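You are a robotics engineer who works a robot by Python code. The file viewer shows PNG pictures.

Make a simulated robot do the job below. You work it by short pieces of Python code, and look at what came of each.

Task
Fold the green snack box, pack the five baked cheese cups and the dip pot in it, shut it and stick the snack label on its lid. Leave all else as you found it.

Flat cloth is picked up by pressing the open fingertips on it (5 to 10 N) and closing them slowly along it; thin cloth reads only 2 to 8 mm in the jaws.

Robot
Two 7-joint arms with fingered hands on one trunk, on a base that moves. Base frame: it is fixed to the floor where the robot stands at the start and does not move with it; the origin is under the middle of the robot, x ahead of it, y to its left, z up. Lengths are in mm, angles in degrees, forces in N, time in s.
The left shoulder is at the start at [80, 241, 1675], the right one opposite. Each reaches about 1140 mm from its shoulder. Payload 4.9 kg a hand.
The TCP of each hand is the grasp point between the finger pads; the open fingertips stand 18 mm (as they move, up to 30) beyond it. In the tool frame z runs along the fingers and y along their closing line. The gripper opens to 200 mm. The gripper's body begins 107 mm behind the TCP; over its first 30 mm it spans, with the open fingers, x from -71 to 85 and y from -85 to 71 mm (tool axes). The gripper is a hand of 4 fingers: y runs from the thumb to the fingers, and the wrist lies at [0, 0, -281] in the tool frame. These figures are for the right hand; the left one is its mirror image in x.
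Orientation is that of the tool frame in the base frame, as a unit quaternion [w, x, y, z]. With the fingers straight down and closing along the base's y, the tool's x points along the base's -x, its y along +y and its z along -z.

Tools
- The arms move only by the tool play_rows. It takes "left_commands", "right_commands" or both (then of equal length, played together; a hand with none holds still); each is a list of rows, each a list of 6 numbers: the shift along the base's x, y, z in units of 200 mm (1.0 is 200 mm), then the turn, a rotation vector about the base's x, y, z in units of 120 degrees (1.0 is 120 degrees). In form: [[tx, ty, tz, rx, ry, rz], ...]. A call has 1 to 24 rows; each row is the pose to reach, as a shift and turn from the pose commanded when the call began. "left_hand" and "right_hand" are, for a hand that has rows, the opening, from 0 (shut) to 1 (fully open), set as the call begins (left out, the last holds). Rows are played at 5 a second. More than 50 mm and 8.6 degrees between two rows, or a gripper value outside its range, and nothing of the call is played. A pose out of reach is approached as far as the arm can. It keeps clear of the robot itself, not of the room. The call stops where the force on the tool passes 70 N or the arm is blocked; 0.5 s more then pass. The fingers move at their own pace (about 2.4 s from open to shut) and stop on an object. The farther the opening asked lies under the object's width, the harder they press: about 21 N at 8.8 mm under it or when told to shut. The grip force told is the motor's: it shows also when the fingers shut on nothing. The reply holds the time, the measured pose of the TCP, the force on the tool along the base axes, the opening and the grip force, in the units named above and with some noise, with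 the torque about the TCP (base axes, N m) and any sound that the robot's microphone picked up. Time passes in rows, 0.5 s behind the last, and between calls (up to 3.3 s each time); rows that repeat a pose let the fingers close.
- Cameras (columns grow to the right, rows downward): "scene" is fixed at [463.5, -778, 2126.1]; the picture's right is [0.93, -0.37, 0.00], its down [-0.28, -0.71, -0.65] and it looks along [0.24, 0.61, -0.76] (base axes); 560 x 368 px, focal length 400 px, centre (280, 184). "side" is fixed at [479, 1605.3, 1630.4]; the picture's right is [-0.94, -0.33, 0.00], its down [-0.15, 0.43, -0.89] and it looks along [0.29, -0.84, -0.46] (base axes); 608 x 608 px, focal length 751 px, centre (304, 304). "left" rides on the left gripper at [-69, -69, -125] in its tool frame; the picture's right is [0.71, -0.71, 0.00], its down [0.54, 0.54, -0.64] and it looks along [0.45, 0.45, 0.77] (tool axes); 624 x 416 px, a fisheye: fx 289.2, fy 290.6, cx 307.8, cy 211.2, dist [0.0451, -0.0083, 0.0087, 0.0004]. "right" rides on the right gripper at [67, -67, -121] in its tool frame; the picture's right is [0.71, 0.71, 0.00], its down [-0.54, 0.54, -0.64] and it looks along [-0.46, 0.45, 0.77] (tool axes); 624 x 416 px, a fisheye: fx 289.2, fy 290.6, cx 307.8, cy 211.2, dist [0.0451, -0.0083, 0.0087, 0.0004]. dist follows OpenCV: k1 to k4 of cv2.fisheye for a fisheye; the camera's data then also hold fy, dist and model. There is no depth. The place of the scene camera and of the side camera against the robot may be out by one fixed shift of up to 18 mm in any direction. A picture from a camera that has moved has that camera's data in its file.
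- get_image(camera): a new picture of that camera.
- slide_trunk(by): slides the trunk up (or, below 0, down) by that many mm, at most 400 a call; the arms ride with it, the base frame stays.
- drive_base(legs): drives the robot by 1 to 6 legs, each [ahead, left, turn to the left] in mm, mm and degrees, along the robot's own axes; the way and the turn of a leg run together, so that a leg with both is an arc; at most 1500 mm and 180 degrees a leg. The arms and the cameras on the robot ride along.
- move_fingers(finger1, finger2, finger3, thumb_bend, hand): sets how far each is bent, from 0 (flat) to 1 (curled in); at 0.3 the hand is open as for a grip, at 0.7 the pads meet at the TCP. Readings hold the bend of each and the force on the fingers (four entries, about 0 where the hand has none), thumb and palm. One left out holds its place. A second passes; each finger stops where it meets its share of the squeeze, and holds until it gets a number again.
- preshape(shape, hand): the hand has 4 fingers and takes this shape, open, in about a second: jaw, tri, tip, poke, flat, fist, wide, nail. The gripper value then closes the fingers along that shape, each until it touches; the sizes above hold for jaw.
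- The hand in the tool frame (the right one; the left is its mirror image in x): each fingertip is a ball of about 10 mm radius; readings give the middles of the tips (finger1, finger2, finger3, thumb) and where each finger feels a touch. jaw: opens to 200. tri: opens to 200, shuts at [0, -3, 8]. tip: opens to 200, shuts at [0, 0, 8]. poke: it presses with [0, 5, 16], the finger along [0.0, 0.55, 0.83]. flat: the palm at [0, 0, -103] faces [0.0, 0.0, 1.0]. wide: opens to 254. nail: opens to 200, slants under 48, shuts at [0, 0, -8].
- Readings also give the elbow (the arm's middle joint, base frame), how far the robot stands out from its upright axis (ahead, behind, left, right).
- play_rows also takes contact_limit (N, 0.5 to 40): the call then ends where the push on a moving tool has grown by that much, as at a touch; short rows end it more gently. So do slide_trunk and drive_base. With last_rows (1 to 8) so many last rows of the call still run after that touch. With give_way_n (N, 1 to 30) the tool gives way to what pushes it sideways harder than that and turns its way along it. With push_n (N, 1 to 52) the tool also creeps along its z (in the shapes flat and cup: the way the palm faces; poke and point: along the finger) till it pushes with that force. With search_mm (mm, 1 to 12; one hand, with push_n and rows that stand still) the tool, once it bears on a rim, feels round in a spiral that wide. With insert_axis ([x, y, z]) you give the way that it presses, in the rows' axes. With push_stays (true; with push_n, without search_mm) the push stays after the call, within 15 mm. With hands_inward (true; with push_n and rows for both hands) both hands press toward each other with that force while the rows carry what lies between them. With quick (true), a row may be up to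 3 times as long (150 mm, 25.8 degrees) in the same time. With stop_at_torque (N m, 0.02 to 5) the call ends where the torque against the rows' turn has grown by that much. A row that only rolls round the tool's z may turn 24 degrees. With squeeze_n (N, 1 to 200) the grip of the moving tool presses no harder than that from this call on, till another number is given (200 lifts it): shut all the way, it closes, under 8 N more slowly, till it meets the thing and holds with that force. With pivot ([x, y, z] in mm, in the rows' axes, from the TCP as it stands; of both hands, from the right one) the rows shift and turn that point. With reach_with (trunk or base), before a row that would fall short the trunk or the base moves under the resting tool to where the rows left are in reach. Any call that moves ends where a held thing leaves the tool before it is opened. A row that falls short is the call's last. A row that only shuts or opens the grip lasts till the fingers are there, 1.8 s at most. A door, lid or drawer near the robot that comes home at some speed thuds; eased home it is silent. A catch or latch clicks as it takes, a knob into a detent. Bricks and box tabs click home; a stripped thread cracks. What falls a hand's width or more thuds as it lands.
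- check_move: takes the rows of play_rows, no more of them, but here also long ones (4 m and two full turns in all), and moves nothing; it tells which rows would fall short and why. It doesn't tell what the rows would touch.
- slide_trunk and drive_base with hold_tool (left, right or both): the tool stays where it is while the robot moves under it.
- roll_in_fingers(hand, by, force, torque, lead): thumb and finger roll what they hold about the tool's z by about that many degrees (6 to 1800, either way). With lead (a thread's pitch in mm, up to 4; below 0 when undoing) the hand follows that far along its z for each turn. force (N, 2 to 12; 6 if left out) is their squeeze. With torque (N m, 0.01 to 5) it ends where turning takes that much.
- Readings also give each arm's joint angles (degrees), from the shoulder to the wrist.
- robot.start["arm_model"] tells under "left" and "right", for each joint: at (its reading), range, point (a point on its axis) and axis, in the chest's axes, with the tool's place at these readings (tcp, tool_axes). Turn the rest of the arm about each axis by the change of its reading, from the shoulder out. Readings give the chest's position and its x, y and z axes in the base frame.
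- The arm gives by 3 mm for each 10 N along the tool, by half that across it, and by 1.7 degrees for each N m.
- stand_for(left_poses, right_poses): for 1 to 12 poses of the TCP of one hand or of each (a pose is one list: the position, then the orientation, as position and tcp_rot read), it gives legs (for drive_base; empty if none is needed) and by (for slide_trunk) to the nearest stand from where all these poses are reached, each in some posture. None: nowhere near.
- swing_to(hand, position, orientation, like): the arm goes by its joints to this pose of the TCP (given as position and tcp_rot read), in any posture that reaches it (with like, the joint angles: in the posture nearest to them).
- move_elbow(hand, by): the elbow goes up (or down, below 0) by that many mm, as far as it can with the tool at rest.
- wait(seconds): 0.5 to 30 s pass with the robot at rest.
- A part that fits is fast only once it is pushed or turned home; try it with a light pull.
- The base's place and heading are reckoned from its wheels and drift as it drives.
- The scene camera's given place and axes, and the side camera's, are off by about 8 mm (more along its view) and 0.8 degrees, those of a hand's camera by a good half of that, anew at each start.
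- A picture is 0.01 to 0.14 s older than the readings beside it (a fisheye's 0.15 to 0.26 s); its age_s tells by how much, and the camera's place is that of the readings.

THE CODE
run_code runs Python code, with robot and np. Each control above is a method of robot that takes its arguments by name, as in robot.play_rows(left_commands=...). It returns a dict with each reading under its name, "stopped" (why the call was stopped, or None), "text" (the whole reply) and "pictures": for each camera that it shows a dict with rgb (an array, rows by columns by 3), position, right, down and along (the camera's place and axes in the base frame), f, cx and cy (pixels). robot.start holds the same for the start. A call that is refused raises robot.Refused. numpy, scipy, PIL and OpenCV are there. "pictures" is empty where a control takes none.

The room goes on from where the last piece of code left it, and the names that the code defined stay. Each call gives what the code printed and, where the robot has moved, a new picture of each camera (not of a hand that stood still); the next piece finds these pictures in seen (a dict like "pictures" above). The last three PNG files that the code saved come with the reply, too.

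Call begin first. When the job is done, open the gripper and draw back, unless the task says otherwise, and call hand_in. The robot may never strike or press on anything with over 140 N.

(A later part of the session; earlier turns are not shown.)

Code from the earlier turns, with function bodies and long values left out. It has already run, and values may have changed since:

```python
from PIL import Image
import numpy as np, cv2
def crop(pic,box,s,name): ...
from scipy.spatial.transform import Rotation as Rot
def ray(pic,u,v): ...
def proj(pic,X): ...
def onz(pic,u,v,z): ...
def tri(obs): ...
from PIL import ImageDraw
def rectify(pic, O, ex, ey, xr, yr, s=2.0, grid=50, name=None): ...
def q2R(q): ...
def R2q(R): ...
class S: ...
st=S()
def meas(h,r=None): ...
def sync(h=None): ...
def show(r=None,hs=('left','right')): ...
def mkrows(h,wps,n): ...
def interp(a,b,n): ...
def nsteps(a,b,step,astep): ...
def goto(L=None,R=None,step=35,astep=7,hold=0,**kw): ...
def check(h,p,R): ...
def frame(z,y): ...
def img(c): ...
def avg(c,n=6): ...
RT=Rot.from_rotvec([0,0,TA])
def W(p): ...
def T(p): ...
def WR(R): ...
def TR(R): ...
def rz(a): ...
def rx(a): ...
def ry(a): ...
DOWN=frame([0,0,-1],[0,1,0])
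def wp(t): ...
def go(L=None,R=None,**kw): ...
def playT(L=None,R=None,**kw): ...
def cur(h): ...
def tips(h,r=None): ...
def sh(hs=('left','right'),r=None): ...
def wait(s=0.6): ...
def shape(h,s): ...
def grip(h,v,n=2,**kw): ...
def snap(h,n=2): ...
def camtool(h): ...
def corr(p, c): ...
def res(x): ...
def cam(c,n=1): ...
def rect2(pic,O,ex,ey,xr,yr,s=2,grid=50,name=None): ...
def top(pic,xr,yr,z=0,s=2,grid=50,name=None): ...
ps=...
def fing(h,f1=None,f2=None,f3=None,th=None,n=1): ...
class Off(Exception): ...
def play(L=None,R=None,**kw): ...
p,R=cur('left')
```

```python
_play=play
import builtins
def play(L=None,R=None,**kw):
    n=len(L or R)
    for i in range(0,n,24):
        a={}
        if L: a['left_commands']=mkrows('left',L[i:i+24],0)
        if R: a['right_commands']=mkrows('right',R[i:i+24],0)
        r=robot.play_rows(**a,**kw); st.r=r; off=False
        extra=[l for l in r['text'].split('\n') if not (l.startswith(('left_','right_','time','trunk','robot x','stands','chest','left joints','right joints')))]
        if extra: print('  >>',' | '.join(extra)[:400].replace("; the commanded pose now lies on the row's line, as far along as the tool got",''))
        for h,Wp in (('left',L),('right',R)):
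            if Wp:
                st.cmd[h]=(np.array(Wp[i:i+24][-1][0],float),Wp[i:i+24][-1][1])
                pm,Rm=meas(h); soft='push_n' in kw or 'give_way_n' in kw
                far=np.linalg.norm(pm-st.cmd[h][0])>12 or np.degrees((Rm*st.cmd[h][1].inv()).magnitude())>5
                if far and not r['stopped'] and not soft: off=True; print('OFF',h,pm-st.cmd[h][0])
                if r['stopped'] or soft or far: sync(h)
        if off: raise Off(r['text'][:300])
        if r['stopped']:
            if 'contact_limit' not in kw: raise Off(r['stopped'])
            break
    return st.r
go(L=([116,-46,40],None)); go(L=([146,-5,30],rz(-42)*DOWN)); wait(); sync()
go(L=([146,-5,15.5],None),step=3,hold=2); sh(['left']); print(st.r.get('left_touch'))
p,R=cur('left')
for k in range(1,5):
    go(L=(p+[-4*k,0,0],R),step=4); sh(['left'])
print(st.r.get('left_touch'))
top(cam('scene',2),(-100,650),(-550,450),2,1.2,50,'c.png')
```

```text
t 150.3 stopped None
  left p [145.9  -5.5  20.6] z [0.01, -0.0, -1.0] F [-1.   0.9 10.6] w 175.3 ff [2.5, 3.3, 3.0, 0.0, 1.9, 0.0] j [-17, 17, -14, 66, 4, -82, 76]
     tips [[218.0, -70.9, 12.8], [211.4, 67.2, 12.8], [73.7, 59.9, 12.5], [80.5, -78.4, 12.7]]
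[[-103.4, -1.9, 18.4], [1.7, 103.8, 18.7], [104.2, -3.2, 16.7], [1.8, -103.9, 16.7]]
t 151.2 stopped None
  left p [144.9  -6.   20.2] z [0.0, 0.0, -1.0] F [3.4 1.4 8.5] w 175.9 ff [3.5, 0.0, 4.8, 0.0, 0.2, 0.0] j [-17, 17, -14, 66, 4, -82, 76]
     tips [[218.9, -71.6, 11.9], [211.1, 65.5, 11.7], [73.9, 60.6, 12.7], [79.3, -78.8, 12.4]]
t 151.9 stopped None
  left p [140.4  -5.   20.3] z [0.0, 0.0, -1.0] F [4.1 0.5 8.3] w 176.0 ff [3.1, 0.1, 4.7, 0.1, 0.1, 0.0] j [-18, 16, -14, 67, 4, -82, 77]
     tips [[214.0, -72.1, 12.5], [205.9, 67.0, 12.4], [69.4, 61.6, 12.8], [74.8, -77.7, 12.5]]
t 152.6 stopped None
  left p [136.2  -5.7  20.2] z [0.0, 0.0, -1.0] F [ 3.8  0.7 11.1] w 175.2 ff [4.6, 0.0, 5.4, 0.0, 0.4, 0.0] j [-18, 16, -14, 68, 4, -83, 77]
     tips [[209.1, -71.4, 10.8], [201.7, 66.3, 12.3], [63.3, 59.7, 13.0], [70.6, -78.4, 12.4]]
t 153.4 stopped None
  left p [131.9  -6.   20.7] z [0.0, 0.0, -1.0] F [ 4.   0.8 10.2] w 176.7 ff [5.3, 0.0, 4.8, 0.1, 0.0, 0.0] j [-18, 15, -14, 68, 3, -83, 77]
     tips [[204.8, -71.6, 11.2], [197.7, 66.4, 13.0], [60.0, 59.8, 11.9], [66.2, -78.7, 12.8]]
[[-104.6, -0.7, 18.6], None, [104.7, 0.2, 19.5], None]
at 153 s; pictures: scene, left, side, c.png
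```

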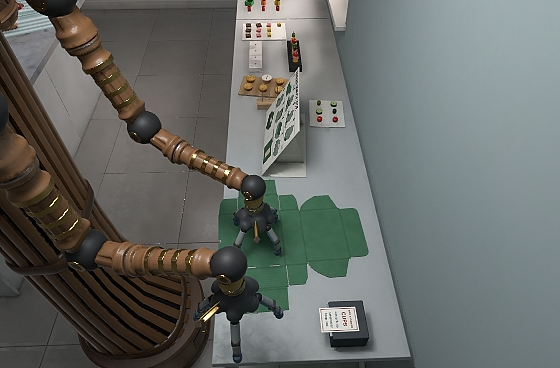

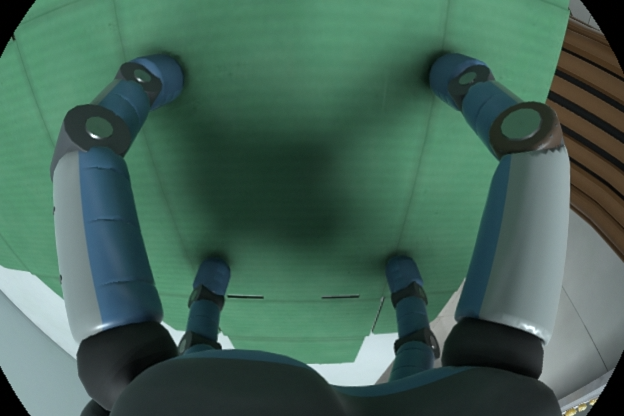

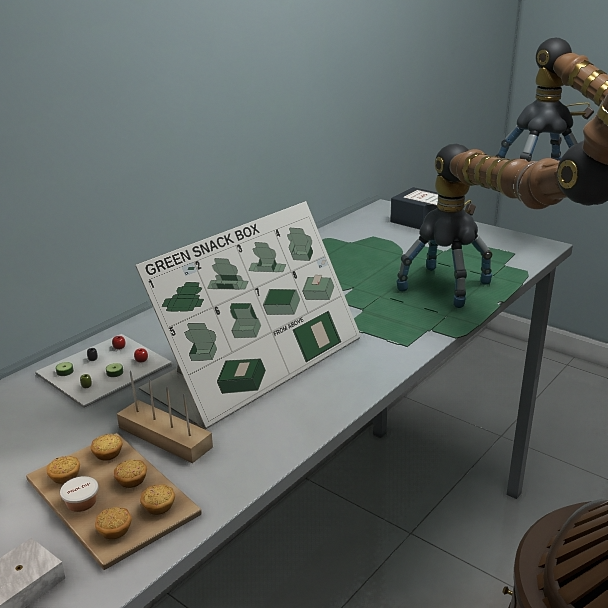

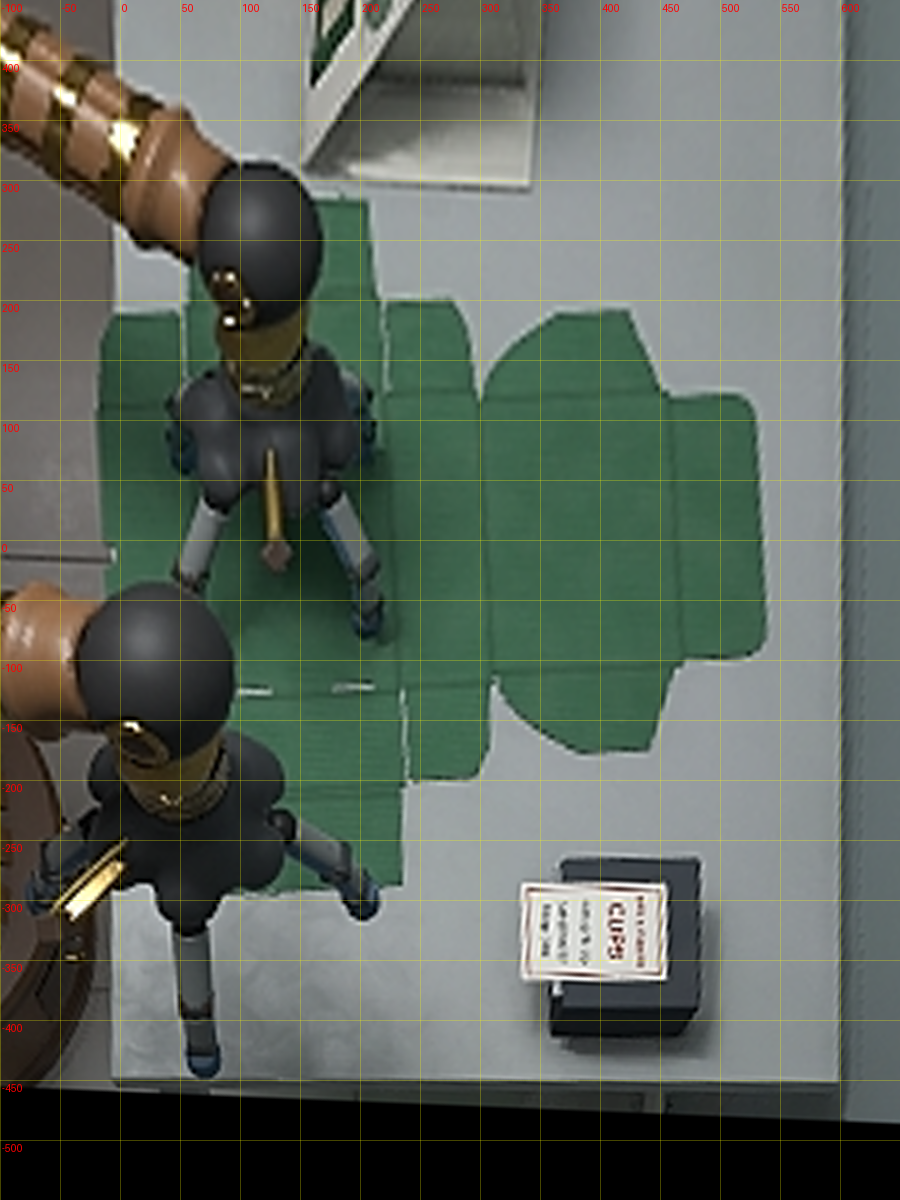

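```python
go(L=([132,-5,40],None)); go(L=([146,-5,32],rz(-42)*DOWN),left_hand=1.0); fing('left',.27,.27,.27,.27); wait(); sync()
go(L=([146,-5,8],None),step=2,contact_limit=4); p,R=cur('left')
go(L=(p-[0,0,3],None),hold=2); sh(['left']); print(st.r.get('left_touch'))
p,R=cur('left')
for k in range(1,4):
    go(L=(p+[-5*k,-3*k,0],R),step=6); sh(['left'])
print(st.r.get('left_touch'))
top(cam('scene',2),(-100,650),(-550,450),2,1.2,50,'c.png')
```

```text
>> stopped in row 11 (left hand): the force on the tool changed by as much as was asked
t 160.2 stopped None
  left p [145.7  -5.   16.8] z [0.01, 0.0, -1.0] F [0.5 0.7 6.9] w 147.3 ff [1.5, 2.4, 2.4, 0.0, 0.2, 0.1] j [-18, 17, -13, 66, 4, -82, 77]
     tips [[230.6, -81.2, 11.6], [221.4, 80.3, 10.4], [60.0, 70.3, 10.4], [68.3, -92.1, 11.8]]
[[-113.8, -0.2, 15.3], [-0.1, 113.9, 14.7], [113.6, -1.0, 14.6], None]
t 160.9 stopped None
  left p [141.4  -7.5  16.7] z [-0.01, -0.01, -1.0] F [1.7 1.5 6.1] w 147.7 ff [1.4, 0.4, 2.4, 0.0, 1.9, 0.0] j [-18, 16, -13, 66, 4, -82, 76]
     tips [[228.7, -84.2, 10.9], [219.7, 80.8, 11.5], [57.0, 70.6, 10.6], [65.4, -91.7, 10.8]]
t 161.6 stopped None
  left p [136.3 -10.6  17.2] z [0.0, 0.0, -1.0] F [1.8 2.  5.9] w 145.2 ff [0.0, 3.0, 1.3, 0.0, 1.7, 0.0] j [-18, 16, -13, 67, 4, -82, 77]
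     tips [[221.4, -89.3, 13.0], [213.7, 74.5, 11.3], [49.9, 63.9, 12.2], [60.7, -93.6, 11.9]]
t 162.2 stopped None
  left p [133.1 -12.9  16.9] z [0.0, 0.0, -1.0] F [3.2 2.  6. ] w 145.2 ff [0.4, 2.6, 1.9, 0.0, 1.6, 0.1] j [-18, 16, -14, 67, 3, -82, 78]
     tips [[218.2, -90.3, 11.5], [210.1, 70.8, 10.8], [47.0, 61.8, 10.9], [57.9, -96.4, 12.1]]
[[-115.4, -0.6, 13.7], [-1.1, 114.2, 15.1], [113.0, -2.2, 14.3], [-0.3, -115.5, 13.9]]
at 162 s; pictures: scene, left, side, c.png
```

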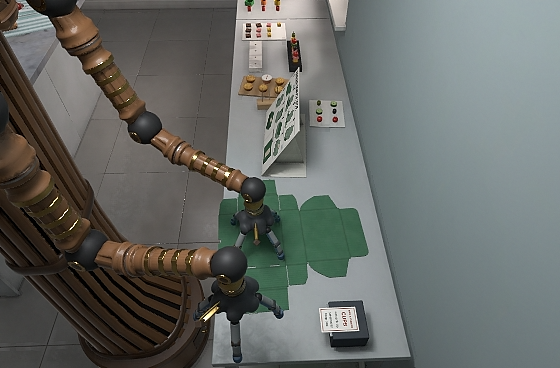

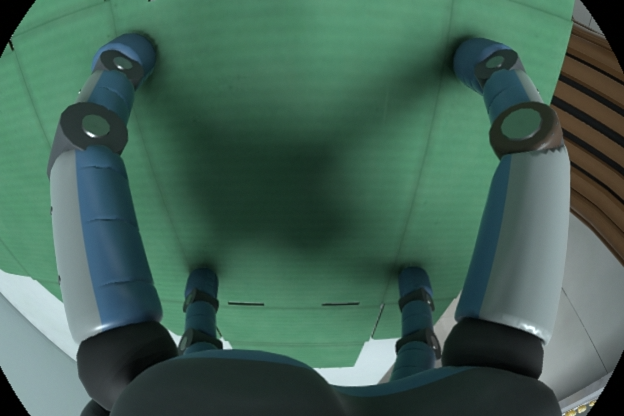

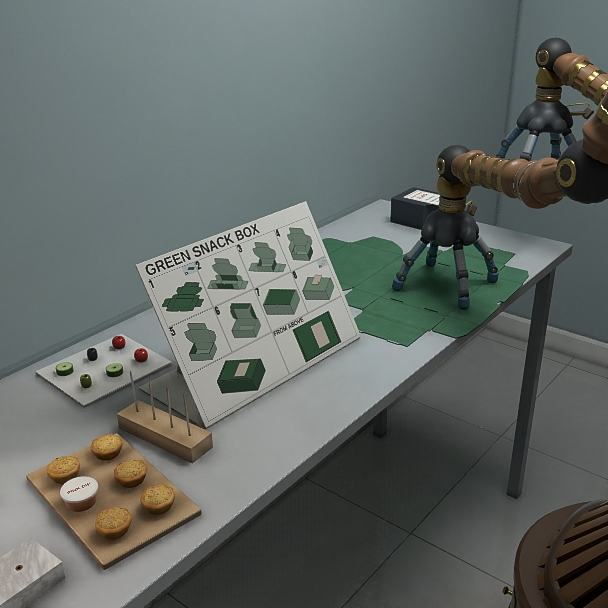

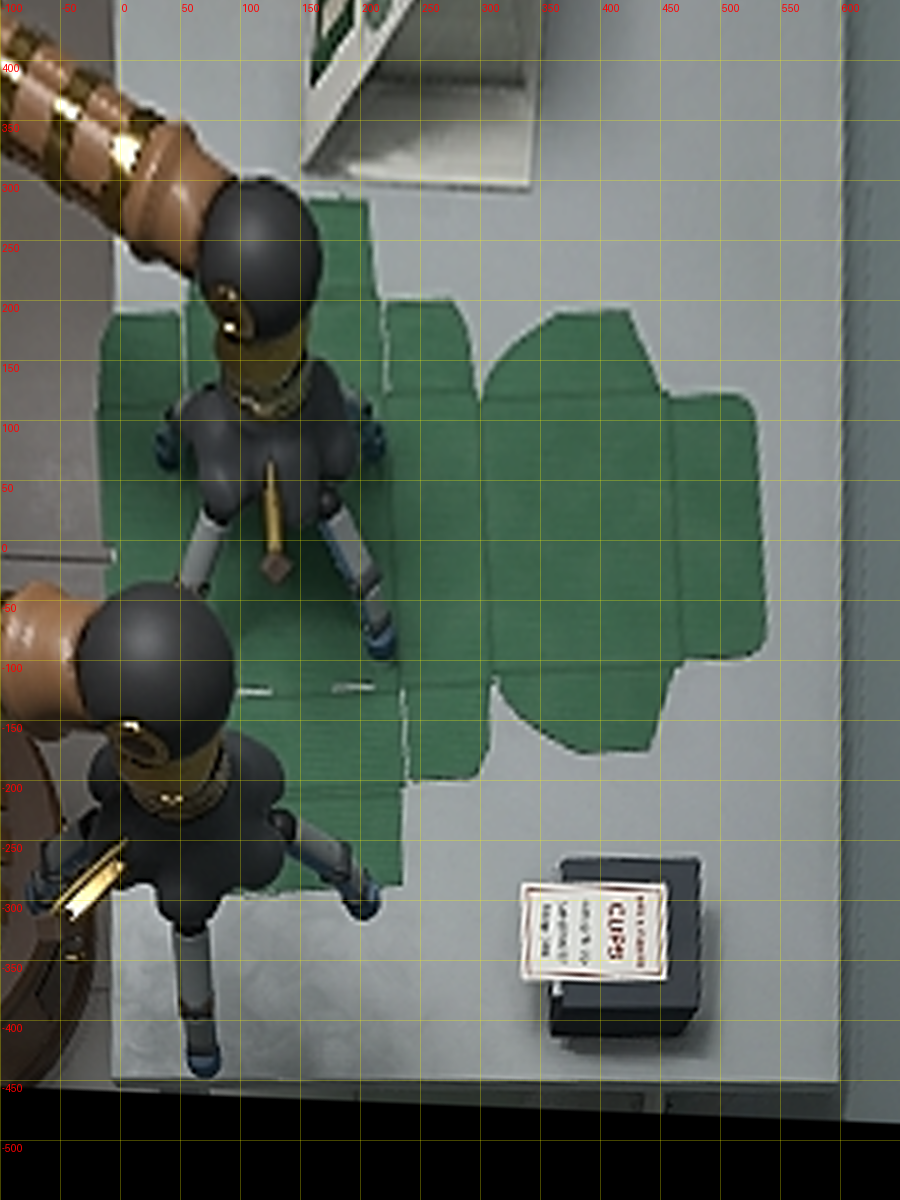

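```python
go(L=([133,-13,60],None))
BX=[145.8,-5.3,2.96]
def B2T(p): return rz(BX[2]).apply(np.array(p,float))+[BX[0],BX[1],0]
def T2B(p): return rz(-BX[2]).apply(np.array(p,float)-[BX[0],BX[1],0])
def bt(t):
    if t is None: return None
    return (B2T(t[0]) if t[0] is not None else None, rz(BX[2])*t[1] if t[1] is not None else None)
def gob(L=None,R=None,**kw): return go(bt(L),bt(R),**kw)
def curb(h): p,R=cur(h); return T2B(p),rz(-BX[2])*R
def tipsb(h): return T2B(tips(h))
def densify(h,path,step=20,astep=6):
    out=[]; a=curb(h)
    for b in path:
        out+=interp(a,b,nsteps(a,b,step,astep)); a=(np.array(b[0],float),b[1])
    return out
def pathb(h,path,step=20,astep=6,hold=0,**kw):
    P_=densify(h,path,step,astep); P_+=[P_[-1]]*hold
    return playT(**{h[0].upper():[bt(t) for t in P_]},**kw)
# box model
A0=dict(F=0,B=0,eFL=0,eFR=0,eBL=0,eBR=0,sL=0,sR=0,iL=0,iR=0,lid=0,dL=0,dR=0,tuck=0)
def hinge(M,p,ax,a):
    R=Rot.from_rotvec(np.radians(a)*np.array(ax,float)).as_matrix(); p=np.array(p,float)
    H=np.eye(4);H[:3,:3]=R;H[:3,3]=p-R@p; return M@H
def panels(A):
    I=np.eye(4); o={}
    def put(n,M,pts): o[n]=np.array([[x,y,0.8,1] for x,y in pts])@M.T[:,:3]
    put('base',I,[(-82,-126),(82,-126),(82,126),(-82,126)])
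    MF=hinge(I,[-82,0,.8],[0,1,0],A['F']); MB=hinge(I,[82,0,.8],[0,-1,0],A['B'])
    put('F',MF,[(-82,-123),(-160.5,-123),(-160.5,123),(-82,123)]); put('B',MB,[(82,-123),(160,-123),(160,123),(82,123)])
    ML=hinge(MB,[160,0,.8],[0,-1,0],A['lid']); put('lid',ML,[(160,-115),(318,-115),(318,115),(160,115)])
    put('tuck',hinge(ML,[318,0,.8],[0,-1,0],A['tuck']),[(318,-110),(372,-110),(385,-104),(390,-90),(390,90),(385,104),(372,110),(318,110)])
    for s,k in ((1,'L'),(-1,'R')):
        for M,f,kk in ((MF,-1,'F'),(MB,1,'B')):
            put('e'+kk+k,hinge(M,[0,123*s,.8],[s,0,0],A['e'+kk+k]),[(f*85,123*s),(f*158,123*s),(f*154,176*s),(f*142,201*s),(f*88,201*s),(f*85,197*s)])
        MS=hinge(I,[0,126*s,.8],[s,0,0],A['s'+k]); put('s'+k,MS,[(-83,126*s),(83,126*s),(83,205*s),(-83,205*s)])
        MI=hinge(hinge(MS,[0,205*s,.8],[s,0,0],A['i'+k]/2),[0,211*s,.8],[s,0,0],A['i'+k]/2); put('i'+k,MI,[(-79,211*s),(79,211*s),(75,287*s),(-75,287*s)])
        put('d'+k,hinge(ML,[0,115*s,.8],[s,0,0],A['d'+k]),[(161,115*s),(310,115*s),(287,184*s),(228,184*s),(195,166*s),(172,142*s)])
    return o
def overlay(pic,A,box=None,s=3,name=None,only=None,col=(255,60,0)):
    im=Image.fromarray(pic['rgb']); box=box or (0,0,im.width,im.height)
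    im=im.crop(box); im=im.resize((int(im.width*s),int(im.height*s)),Image.LANCZOS); d=ImageDraw.Draw(im)
    for n,P_ in (panels(A).items() if A else []):
        if only and n not in only: continue
        Q=np.vstack([np.linspace(P_[i],P_[(i+1)%len(P_)],12) for i in range(len(P_))])
        uv=(proj(pic,W(B2T(Q)))-box[:2])*s
        for u,v in uv: d.ellipse([u-1,v-1,u+1,v+1],fill=col)
    if name: im.save(name)
    return im
FB=[0,.15,.3,.4,.5,.6,.68,.8,1.]
FJ=np.array([[104,65,128,32,140,11],[100,62,123,27,132,3],[93,56,106,17,110,-8],[92,55,95,15,85,-8],[86,51,77,10,60,-8],[72,46,55,8,35,-8],[55,44,35,8,15,-8],[47,45,15,17,-10,11],[38,48,-5,42,-27,55]],float)
def fdir(h,i):
    s=1 if h=='right' else -1
    return np.array([[s,0,0],[0,1,0],[-s,0,0],[0,-1,0]][i],float)
def fjoints(h,i,b):
    j=[np.interp(b,FB,FJ[:,k]) for k in range(6)]; e=fdir(h,i); z=np.array([0,0,-1.])
    return [57*e+107*z]+[j[2*k]*e+j[2*k+1]*z for k in range(3)]
def handpts(h,bends):
    P_=[];Rr=[];N=[]
    for i,b in enumerate(bends):
        J=fjoints(h,i,b)
        for k in range(3):
            for t in np.linspace(0,1,7)[1:]: P_.append(J[k]+(J[k+1]-J[k])*t);Rr.append(11 if k<2 else 10.5);N.append('f%d.%d'%(i+1,k))
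    for a in np.radians(np.arange(0,360,30)): P_.append([45*np.cos(a),45*np.sin(a),-125]);Rr.append(25);N.append('body')
    P_.append([0,0,-135]);Rr.append(33);N.append('body')
    for z in (-170,-200,-230): P_.append([0,0,z]);Rr.append(35);N.append('neck')
    P_.append([0,0,-281]);Rr.append(43);N.append('wrist')
    P_.append(camtool(h)*[1.05,1.05,1.05]);Rr.append(22);N.append('cam')
    return np.array(P_,float),np.array(Rr,float),np.array(N)
def polyd(P_,X):
    n=np.cross(P_[1]-P_[0],P_[2]-P_[1]); n/=np.linalg.norm(n); inside=np.ones(len(X),bool); dm=np.full(len(X),1e9)
    for i in range(len(P_)):
        a=P_[i];e=P_[(i+1)%len(P_)]-a
        inside&=(np.cross(e,X-a)@n)>=0
        t=np.clip((X-a)@e/(e@e),0,1); dm=np.minimum(dm,np.linalg.norm(X-a-t[:,None]*e,axis=1))
    return np.where(inside,np.abs((X-P_[0])@n),dm)
OBST={'table':([-4,-450,-35],[598,2000,0]),'disp':([328,-415,0],[478,-288,72]),'board':([148,292,0],[345,720,60]),'board2':([180,292,60],[345,720,180]),'board3':([230,292,180],[320,720,300])}
def clear(h,pose,bends,A,thr=8,other=None):
    P_,Rr,N=handpts(h,bends); X=pose[0]+pose[1].apply(P_); out=[]
    def rep(n,d):
        for g in sorted({m.split('.')[0] for m in N[d<thr]}):
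            m=np.array([q.split('.')[0]==g for q in N]); k=np.argmin(np.where(m,d,1e9)); out.append('%s-%s:%.0f'%(N[k],n,d[k]))
    for n,Q in (panels(A).items() if A else []): rep(n,polyd(Q,X)-Rr-.8)
    XT=B2T(X)
    for n,(lo,hi) in OBST.items(): rep(n,np.linalg.norm(np.maximum(0,np.maximum(np.array(lo)-XT,XT-np.array(hi))),axis=1)-Rr)
    if other:
        P2,R2,N2=handpts(other[0],other[2]); X2=other[1][0]+other[1][1].apply(P2)
        rep('other',(np.linalg.norm(X[:,None]-X2[None],axis=2)-R2[None]).min(1)-Rr-10)
    return ' '.join(out)
def orient(h,i,az,tilt=0,roll=0):
    # finger i points to azimuth az; tilt>0: tool z leans toward az
    e=DOWN.apply(fdir(h,i)); a0=np.degrees(np.arctan2(e[1],e[0]))
    return rz(az)*rx(roll)*ry(-tilt)*rz(-a0)*DOWN
def ptr(h,i,b,tip,az,tilt=0,roll=0):
    R=orient(h,i,az,tilt,roll); return np.array(tip,float)-R.apply(fjoints(h,i,b)[3]),R
def ftip(th,rho,Y,off=11.): 
    t=np.radians(th); return [-82-rho*np.cos(t)-off*np.sin(t),Y,.8+rho*np.sin(t)-off*np.cos(t)]
hold=(np.array([40,0,19.]),rz(-45)*DOWN); hb=[.62]*4
rb=[.68,.68,.1,.68]
plan=[([-175,75,-25],0,25),([-160,75,-14],0,25),([-160,75,14],18,20)]+[(ftip(t,60,y),t,tl) for t,y,tl in [(32,70,10),(45,60,0),(60,50,-5),(75,40,-10),(90,30,-10),(110,30,-10),(130,30,-10)]]
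for tip,t,tl in plan:
    ps=ptr('right',2,.1,tip,30,tl); A=dict(A0,F=t)
    print(t,B2T(tip),B2T(ps[0]),clear('right',ps,rb,A,other=('left',hold,hb)),'|',clear('left',hold,hb,A))
ps=bt(ptr('right',2,.1,[-175,75,-25],30,25)); print(check('right',W(ps[0]),WR(ps[1])))
```

```text
>> stopped in row 2 (left hand): the held thing left the tool; the commanded pose is now the measured one
Traceback (most recent call last):
  File "code20", line 2, in <module>
    go(L=([133,-13,60],None))
    ~~^^^^^^^^^^^^^^^^^^^^^^^
  File "code8", line 14, in go
    def go(L=None,R=None,**kw): return goto(wp(L),wp(R),**kw)
                                       ~~~~^^^^^^^^^^^^^^^^^^
  File "code4", line 56, in goto
    return play(W.get('left'),W.get('right'),**kw)
  File "code18", line 22, in play
    if 'contact_limit' not in kw: raise Off(r['stopped'])
                                  ^^^^^^^^^^^^^^^^^^^^^^^
Off: stopped in row 2 (left hand): the held thing left the tool; the commanded pose is now the measured one
at 163 s; pictures: scene, left, side
```

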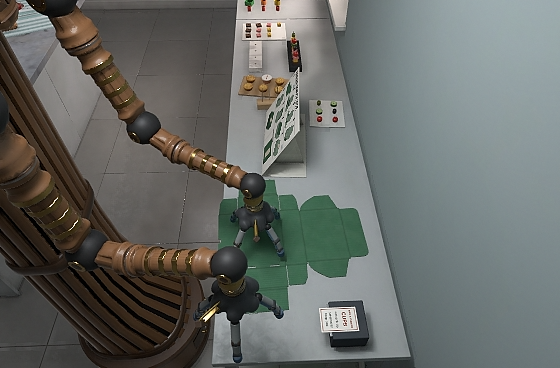

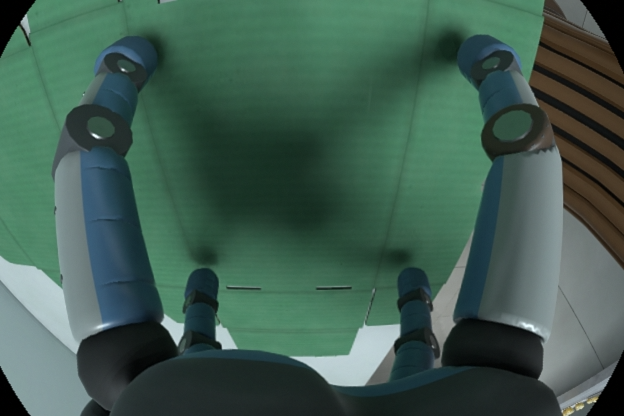

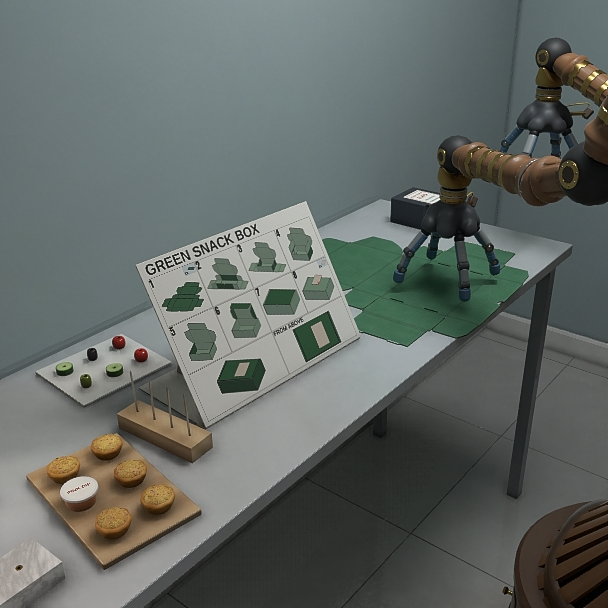

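```python
_play0=play
def play(L=None,R=None,drop_ok=True,**kw):
    for attempt in range(4):
        try: return _play0(L,R,**kw)
        except Off as e:
            if drop_ok and 'held thing left' in str(e):
                h,Wp=('left',L) if L else ('right',R); p,Rr=st.cmd[h]
                k=int(np.argmin([np.linalg.norm(np.array(w[0])-p)+3*np.degrees((w[1]*Rr.inv()).magnitude()) for w in Wp]))
                L=L[k:] if L else None; R=R[k:] if R else None
            else: raise
    raise Off('repeated')
go(L=([133,-13,60],None))
BX=[145.8,-5.3,2.96]
def B2T(p): return rz(BX[2]).apply(np.array(p,float))+[BX[0],BX[1],0]
def T2B(p): return rz(-BX[2]).apply(np.array(p,float)-[BX[0],BX[1],0])
def bt(t):
    if t is None: return None
    return (B2T(t[0]) if t[0] is not None else None, rz(BX[2])*t[1] if t[1] is not None else None)
def gob(L=None,R=None,**kw): return go(bt(L),bt(R),**kw)
def curb(h): p,R=cur(h); return T2B(p),rz(-BX[2])*R
def tipsb(h): return T2B(tips(h))
def densify(h,path,step=20,astep=6):
    out=[]; a=curb(h)
    for b in path:
        out+=interp(a,b,nsteps(a,b,step,astep)); a=(np.array(b[0],float),b[1])
    return out
def pathb(h,path,step=20,astep=6,hold=0,**kw):
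    P_=densify(h,path,step,astep); P_+=[P_[-1]]*hold
    return playT(**{h[0].upper():[bt(t) for t in P_]},**kw)
A0=dict(F=0,B=0,eFL=0,eFR=0,eBL=0,eBR=0,sL=0,sR=0,iL=0,iR=0,lid=0,dL=0,dR=0,tuck=0)
def hinge(M,p,ax,a):
    R=Rot.from_rotvec(np.radians(a)*np.array(ax,float)).as_matrix(); p=np.array(p,float)
    H=np.eye(4);H[:3,:3]=R;H[:3,3]=p-R@p; return M@H
def panels(A):
    I=np.eye(4); o={}
    def put(n,M,pts): o[n]=np.array([[x,y,0.8,1] for x,y in pts])@M.T[:,:3]
    put('base',I,[(-82,-126),(82,-126),(82,126),(-82,126)])
    MF=hinge(I,[-82,0,.8],[0,1,0],A['F']); MB=hinge(I,[82,0,.8],[0,-1,0],A['B'])
    put('F',MF,[(-82,-123),(-160.5,-123),(-160.5,123),(-82,123)]); put('B',MB,[(82,-123),(160,-123),(160,123),(82,123)])
    ML=hinge(MB,[160,0,.8],[0,-1,0],A['lid']); put('lid',ML,[(160,-115),(318,-115),(318,115),(160,115)])
    put('tuck',hinge(ML,[318,0,.8],[0,-1,0],A['tuck']),[(318,-110),(372,-110),(385,-104),(390,-90),(390,90),(385,104),(372,110),(318,110)])
    for s,k in ((1,'L'),(-1,'R')):
        for M,f,kk in ((MF,-1,'F'),(MB,1,'B')):
            put('e'+kk+k,hinge(M,[0,123*s,.8],[s,0,0],A['e'+kk+k]),[(f*85,123*s),(f*158,123*s),(f*154,176*s),(f*142,201*s),(f*88,201*s),(f*85,197*s)])
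        MS=hinge(I,[0,126*s,.8],[s,0,0],A['s'+k]); put('s'+k,MS,[(-83,126*s),(83,126*s),(83,205*s),(-83,205*s)])
        MI=hinge(hinge(MS,[0,205*s,.8],[s,0,0],A['i'+k]/2),[0,211*s,.8],[s,0,0],A['i'+k]/2); put('i'+k,MI,[(-79,211*s),(79,211*s),(75,287*s),(-75,287*s)])
        put('d'+k,hinge(ML,[0,115*s,.8],[s,0,0],A['d'+k]),[(161,115*s),(310,115*s),(287,184*s),(228,184*s),(195,166*s),(172,142*s)])
    return o
def overlay(pic,A,box=None,s=3,name=None,only=None,col=(255,60,0)):
    im=Image.fromarray(pic['rgb']); box=box or (0,0,im.width,im.height)
    im=im.crop(box); im=im.resize((int(im.width*s),int(im.height*s)),Image.LANCZOS); d=ImageDraw.Draw(im)
    for n,P_ in (panels(A).items() if A else []):
        if only and n not in only: continue
        Q=np.vstack([np.linspace(P_[i],P_[(i+1)%len(P_)],12) for i in range(len(P_))])
        uv=(proj(pic,W(B2T(Q)))-box[:2])*s
        for u,v in uv: d.ellipse([u-1,v-1,u+1,v+1],fill=col)
    if name: im.save(name)
    return im
FB=[0,.15,.3,.4,.5,.6,.68,.8,1.]
FJ=np.array([[104,65,128,32,140,11],[100,62,123,27,132,3],[93,56,106,17,110,-8],[92,55,95,15,85,-8],[86,51,77,10,60,-8],[72,46,55,8,35,-8],[55,44,35,8,15,-8],[47,45,15,17,-10,11],[38,48,-5,42,-27,55]],float)
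def fdir(h,i):
    s=1 if h=='right' else -1
    return np.array([[s,0,0],[0,1,0],[-s,0,0],[0,-1,0]][i],float)
def fjoints(h,i,b):
    j=[np.interp(b,FB,FJ[:,k]) for k in range(6)]; e=fdir(h,i); z=np.array([0,0,-1.])
    return [57*e+107*z]+[j[2*k]*e+j[2*k+1]*z for k in range(3)]
def handpts(h,bends):
    P_=[];Rr=[];N=[]
    for i,b in enumerate(bends):
        J=fjoints(h,i,b)
        for k in range(3):
            for t in np.linspace(0,1,7)[1:]: P_.append(J[k]+(J[k+1]-J[k])*t);Rr.append(11 if k<2 else 10.5);N.append('f%d.%d'%(i+1,k))
    for a in np.radians(np.arange(0,360,30)): P_.append([45*np.cos(a),45*np.sin(a),-125]);Rr.append(25);N.append('body')
    P_.append([0,0,-135]);Rr.append(33);N.append('body')
    for z in (-170,-200,-230): P_.append([0,0,z]);Rr.append(35);N.append('neck')
    P_.append([0,0,-281]);Rr.append(43);N.append('wrist')
    P_.append(camtool(h)*[1.05,1.05,1.05]);Rr.append(22);N.append('cam')
    return np.array(P_,float),np.array(Rr,float),np.array(N)
def polyd(P_,X):
    n=np.cross(P_[1]-P_[0],P_[2]-P_[1]); n/=np.linalg.norm(n); inside=np.ones(len(X),bool); dm=np.full(len(X),1e9)
    for i in range(len(P_)):
        a=P_[i];e=P_[(i+1)%len(P_)]-a
        inside&=(np.cross(e,X-a)@n)>=0
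        t=np.clip((X-a)@e/(e@e),0,1); dm=np.minimum(dm,np.linalg.norm(X-a-t[:,None]*e,axis=1))
    return np.where(inside,np.abs((X-P_[0])@n),dm)
OBST={'table':([-4,-450,-35],[598,2000,0]),'disp':([328,-415,0],[478,-288,72]),'board':([148,292,0],[345,720,60]),'board2':([180,292,60],[345,720,180]),'board3':([230,292,180],[320,720,300])}
def clear(h,pose,bends,A,thr=8,other=None):
    P_,Rr,N=handpts(h,bends); X=pose[0]+pose[1].apply(P_); out=[]
    def rep(n,d):
        for g in sorted({m.split('.')[0] for m in N[d<thr]}):
            m=np.array([q.split('.')[0]==g for q in N]); k=np.argmin(np.where(m,d,1e9)); out.append('%s-%s:%.0f'%(N[k],n,d[k]))
    for n,Q in (panels(A).items() if A else []): rep(n,polyd(Q,X)-Rr-.8)
    XT=B2T(X)
    for n,(lo,hi) in OBST.items(): rep(n,np.linalg.norm(np.maximum(0,np.maximum(np.array(lo)-XT,XT-np.array(hi))),axis=1)-Rr)
    if other:
        P2,R2,N2=handpts(other[0],other[2]); X2=other[1][0]+other[1][1].apply(P2)
        rep('other',(np.linalg.norm(X[:,None]-X2[None],axis=2)-R2[None]).min(1)-Rr-10)
    return ' '.join(out)
def orient(h,i,az,tilt=0,roll=0):
    e=DOWN.apply(fdir(h,i)); a0=np.degrees(np.arctan2(e[1],e[0]))
    return rz(az)*rx(roll)*ry(-tilt)*rz(-a0)*DOWN
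def ptr(h,i,b,tip,az,tilt=0,roll=0):
    R=orient(h,i,az,tilt,roll); return np.array(tip,float)-R.apply(fjoints(h,i,b)[3]),R
def ftip(th,rho,Y,off=11.): 
    t=np.radians(th); return [-82-rho*np.cos(t)-off*np.sin(t),Y,.8+rho*np.sin(t)-off*np.cos(t)]
hold=(np.array([40,0,19.]),rz(-45)*DOWN); hb=[.62]*4
rb=[.68,.68,.1,.68]
plan=[([-175,75,-25],0,25),([-160,75,-14],0,25),([-160,75,14],18,20)]+[(ftip(t,60,y),t,tl) for t,y,tl in [(32,70,10),(45,60,0),(60,50,-5),(75,40,-10),(90,30,-10),(110,30,-10),(130,30,-10)]]
for tip,t,tl in plan:
    ps=ptr('right',2,.1,tip,30,tl); A=dict(A0,F=t)
    print(t,B2T(tip),B2T(ps[0]),clear('right',ps,rb,A,other=('left',hold,hb)),'|',clear('left',hold,hb,A))
ps=bt(ptr('right',2,.1,[-175,75,-25],30,25)); print(check('right',W(ps[0]),WR(ps[1])))
```

```text
0 [-32.8  60.6 -25. ] [-133.2   -4.5  -87. ]  | f1.2-base:-1 f2.2-base:-1 f3.2-base:-1 f4.2-base:-1 f1.2-table:0 f2.2-table:0 f3.2-table:0 f4.2-table:0
0 [-17.9  61.3 -14. ] [-118.3   -3.8  -76. ] f3.2-F:-1 f3.2-table:3 | f1.2-base:-1 f2.2-base:-1 f3.2-base:-1 f4.2-base:-1 f1.2-table:0 f2.2-table:0 f3.2-table:0 f4.2-table:0
18 [-17.9  61.3  14. ] [-122.4   -6.5  -37.4] f3.2-F:-2 | f1.2-base:-1 f2.2-base:-1 f3.2-base:-1 f4.2-base:-1 f1.2-table:0 f2.2-table:0 f3.2-table:0 f4.2-table:0
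32 [ 3.7 57.4 23.3] [-106.8  -14.2   -5.7] f3.2-F:-10 | f1.2-base:-1 f2.2-base:-1 f3.2-base:-1 f4.2-base:-1 f1.2-table:0 f2.2-table:0 f3.2-table:0 f4.2-table:0
45 [10.7 47.8 35.4] [-102.3  -25.5   29.8] f3.2-F:-9 | f1.2-base:-1 f2.2-base:-1 f3.2-base:-1 f4.2-base:-1 f1.2-table:0 f2.2-table:0 f3.2-table:0 f4.2-table:0
60 [21.9 38.4 47.3] [-91.1 -34.9  53.4] f3.2-F:-5 | f1.2-base:-1 f2.2-base:-1 f3.2-base:-1 f4.2-base:-1 f1.2-table:0 f2.2-table:0 f3.2-table:0 f4.2-table:0
75 [35.7 29.1 55.9] [-76.4 -43.6  73.7] f3.2-F:-1 | f1.2-base:-1 f2.2-base:-1 f3.2-base:-1 f4.2-base:-1 f1.2-table:0 f2.2-table:0 f3.2-table:0 f4.2-table:0
90 [51.4 19.9 60.8] [-60.7 -52.8  78.6] f3.2-F:-0 | f1.2-base:-1 f2.2-base:-1 f3.2-base:-1 f4.2-base:-1 f1.2-table:0 f2.2-table:0 f3.2-table:0 f4.2-table:0
110 [72.5 21.  60.9] [-39.6 -51.7  78.7] f3.2-F:-0 | f1.2-base:-1 f2.2-base:-1 f3.2-base:-1 f4.2-base:-1 f1.2-table:0 f2.2-table:0 f3.2-table:0 f4.2-table:0
130 [92.5 22.  53.8] [-19.6 -50.7  71.6] f3.2-F:-0 | f1.2-base:-1 f2.2-base:-1 f3.2-base:-1 f4.2-base:-1 f1.2-table:0 f2.2-table:0 f3.2-table:0 f4.2-table:0
every row is in reach
right fingertips at the last pose, as now bent (base frame): [[342.0, 75.0, 721.0], [414.0, 204.0, 767.0], [536.0, 121.0, 814.0], [465.0, -9.0, 767.0]]
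at 164 s; pictures: scene, left, side
```

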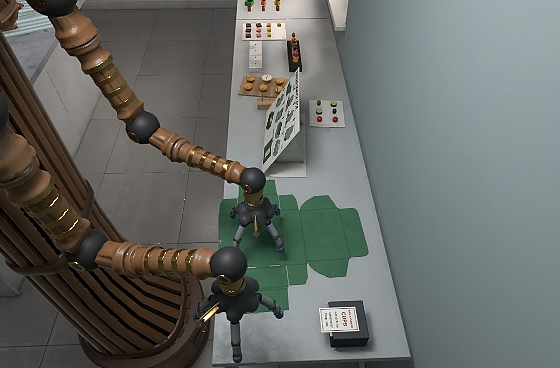

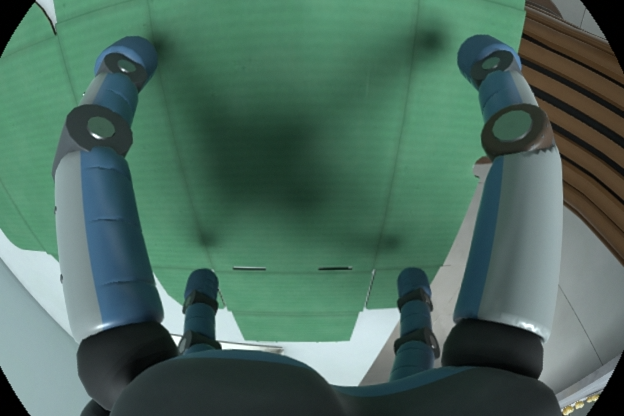

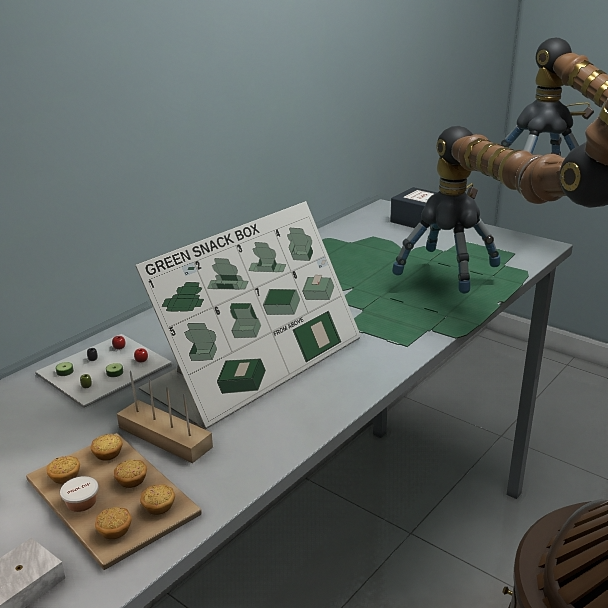

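```python
def press(h,extra=3,depth=25,lim=3):
    p,R=cur(h); k=h[0].upper()
    r=go(**{k:(p-[0,0,depth],None)},step=2,contact_limit=lim)
    if not r['stopped']: print('NO CONTACT'); return
    wait(0.5); sync(h); p,R=cur(h); print('touch at',p)
    go(**{k:(p-[0,0,extra],None)},hold=1)
shape('left','jaw'); grip('left',0.2,6)
gob(L=([40,0,30],rz(-45)*DOWN)); wait(); sync('left'); gob(L=([40,0,28],rz(-45)*DOWN))
press('left',4)
fing('right',.68,.68,.1,.68,n=2)
p0=ptr('right',2,.1,[-215,20,60],30,15)
gob(R=([-270,-250,150],None))
gob(R=p0); wait(); sync('right')
gob(R=ptr('right',2,.1,[-200,75,-25],30,25)); wait(); sync('right'); sh(); print(st.r['right_fingertips'],tipsb('right'))
```

```text
>> stopped in row 4 (left hand): the force on the tool changed by as much as was asked
touch at [186.5  -2.9  21.9]
t 182.8 stopped None
  left p [186.9  -2.5  23.1] z [-0.0, 0.0, -1.0] F [-0.4 -0.3  7.8] w 41.6 ff [0.0, 2.6, 4.4, 0.0, 0.8, 0.0] j [-18, 23, -12, 57, 5, -80, 74]
     tips [[208.0, -22.4, 14.9], [207.4, 20.0, 15.3], [164.7, 16.8, 15.5], [166.9, -24.9, 15.0]]
  right p [-158.4   -5.3  -86.7] z [0.35, 0.23, -0.91] F [0.  0.1 0.2] w 6.1 ff [0.0, 0.0, 0.0, 0.0, 0.0, 0.1] j [-4, -30, -21, 88, -9, -35, -95]
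     tips [[-165.9, -11.2, -101.8], [-163.7, 9.2, -93.8], [-56.1, 61.0, -19.7], [-146.9, -15.8, -94.2]]
[[15.0, -0.8, 9.7], [-0.2, 15.1, 7.9], [-138.8, -0.1, -9.2], [-0.4, -15.0, 8.5]] [[-311.6   10.2 -101.8]
 [-308.3   30.5  -93.8]
 [-198.2   76.6  -19.7]
 [-292.8    4.7  -94.2]]
at 183 s; pictures: scene, right, left, side
```

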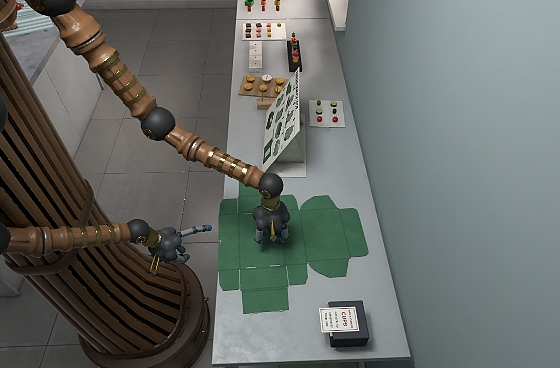

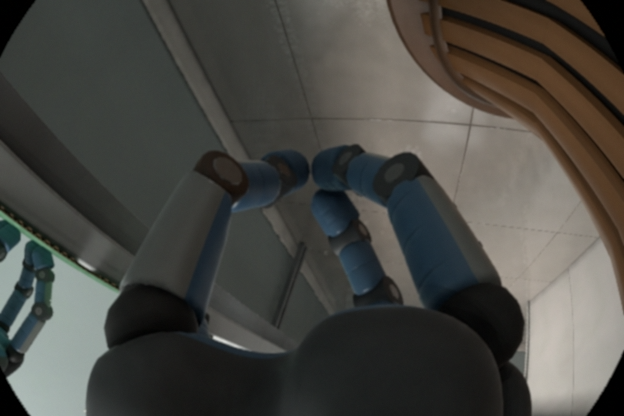

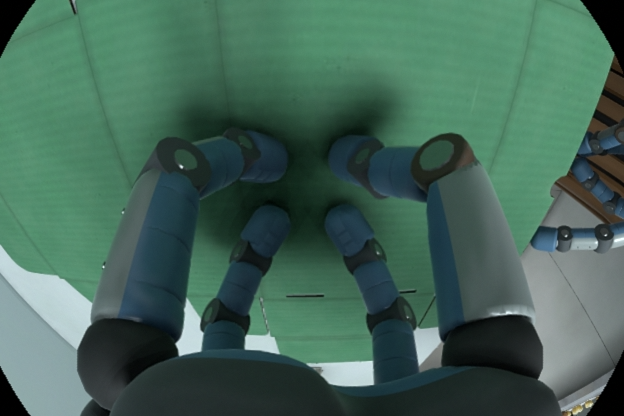

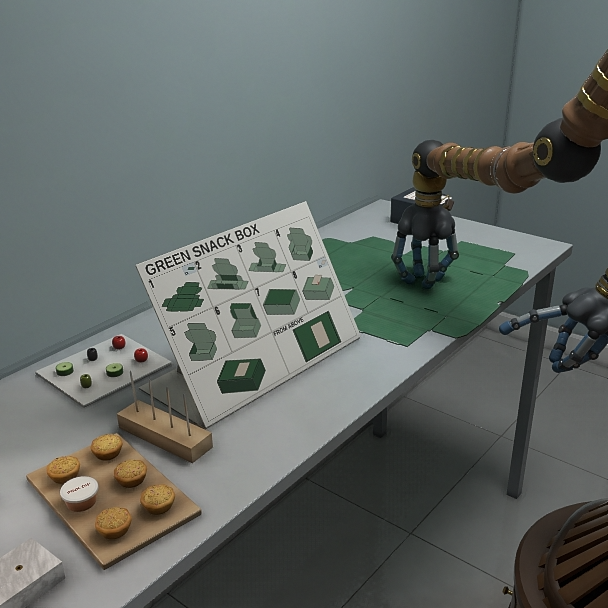

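```python
FB=[0,.1,.15,.3,.4,.5,.6,.68,.8,1.]
FJ=np.array([[104,65,128,32,141,11.5],[103,64,126,31,138.5,9],[100,62,123,27,132.5,4],[93,56,106,17,110,-8],[92,55,95,15,85,-8],[86,51,77,10,60,-8],[72,46,55,8,35,-8],[55,44,35,8,15,-8],[47,45,15,17,-10,11],[38,48,-5,42,-27,55]],float)
def f(h):
    r=st.r; F=r.get(h+'_mean force',r[h+'_wrist_force']); return rz(-BX[2]).apply(RT.inv().apply(F))
gob(R=ptr('right',2,.1,[-172,80,-20],30,25))
gob(R=ptr('right',2,.1,[-155,80,-20],30,25),step=2,contact_limit=2.5); wait(); print(tipsb('right')[2],f('right'),st.r['right_finger forces'],st.r.get('right_touch'))
x0=tipsb('right')[2][0]-1.5
for z in [-10,0,8,15]:
    gob(R=ptr('right',2,.1,[x0,80,z],30,25),step=5,hold=2); print(tipsb('right')[2],f('right'),st.r['right_finger forces'],f('left'))
overlay(cam('side'),dict(A0,F=18),(330,200,608,400),4.5,'a.png',only=['base','F','eFL','eFR'])
```

```text
>> stopped in row 8 (right hand): the force on the tool changed by as much as was asked
[-159.1   81.2  -20.3] [-0.7 -0.1  0.2] [0.0, 0.0, 0.6, 0.1, 0.1, 0.1] [None, None, [-149.0, -3.9, -3.7], None]
[-162.    80.7  -10.6] [-0.6 -0.2 -0.5] [0.0, 0.1, 0.8, 0.0, 0.0, 0.0] [0.4 0.1 0.9]
[-161.6   78.7    0.5] [-0.8  0.7 -1.1] [0.0, 0.0, 1.2, 0.1, 0.0, 0.0] [-0.1  0.1  2.8]
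[-161.2   80.     5.8] [-0.8  0.8 -1.7] [0.1, 0.0, 2.0, 0.1, 0.0, 0.0] [0.3 0.6 4.5]
[-161.2   78.5   11.2] [-0.3  0.6 -2.1] [0.0, 0.0, 2.0, 0.0, 0.0, 0.0] [0.2 1.  6.5]
at 191 s; pictures: scene, right, side, a.png
```

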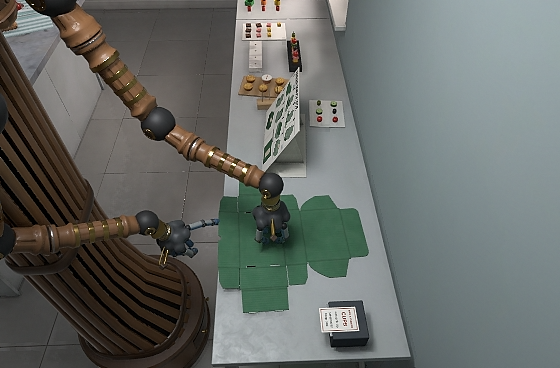

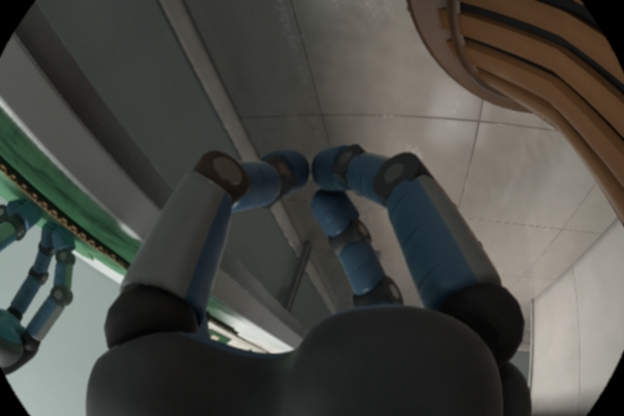

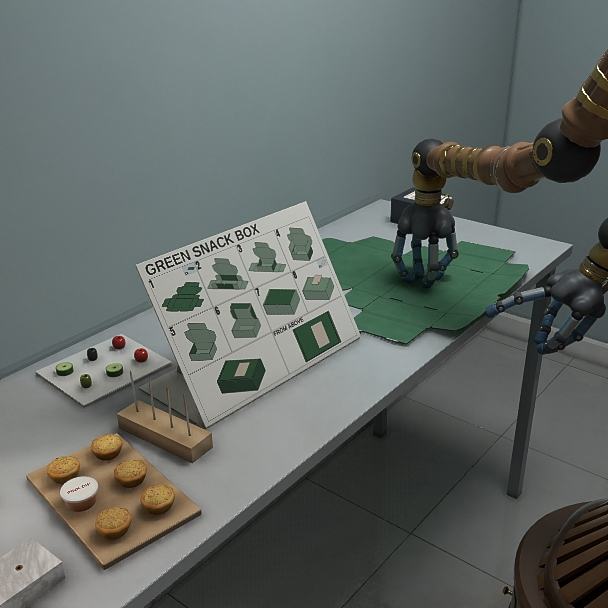

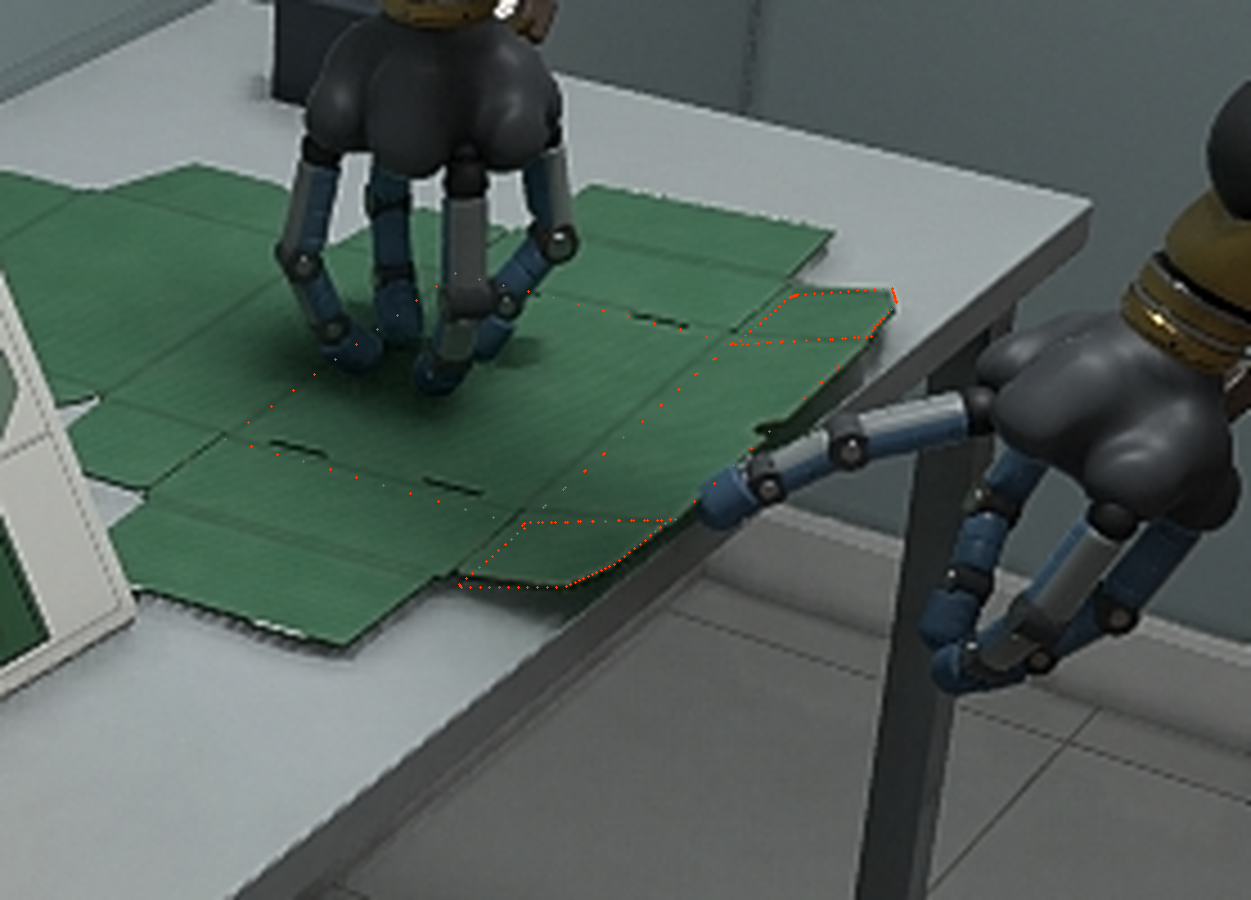

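```python
gob(R=ptr('right',2,.1,[-155,80,17],30,25),step=5)
def pin(h,n=15,rows=5):
    return play(**{h[0].upper():[st.cmd[h]]*rows},push_n=n,push_stays=True)
pin('left',15); wait(1); sh(); print(tipsb('right')[2],f('right'))
overlay(cam('side'),dict(A0,F=20),(330,200,608,400),4.5,'a.png',only=['base','F','eFL','eFR'])
overlay(cam('scene'),dict(A0,F=20),(190,170,380,325),6,'b.png')
```

```text
t 194.2 stopped None
  left p [188.8  -1.7  22.2] z [0.0, 0.0, -1.0] F [ 0.1  2.4 14.2] w 41.3 ff [0.0, 5.2, 2.2, 0.1, 8.6, 0.0] j [-18, 23, -12, 56, 5, -79, 74]
     tips [[209.9, -21.7, 14.1], [208.2, 20.0, 14.8], [167.4, 18.0, 13.2], [168.3, -24.6, 13.6]]
  right p [-116.3    0.7  -49.9] z [0.35, 0.22, -0.91] F [-1.4  0.9 -3.3] w 6.1 ff [0.0, 0.0, 3.5, 0.1, 0.1, 0.0] j [-6, -27, -21, 93, -8, -44, -95]
     tips [[-123.9, -5.4, -64.9], [-121.6, 15.1, -57.1], [-15.2, 66.9, 11.2], [-104.8, -9.8, -57.4]]
[-157.1   80.4   11.2] [-1.4  1.  -3.3]
at 194 s; pictures: scene, right, side, a.png, b.png
```

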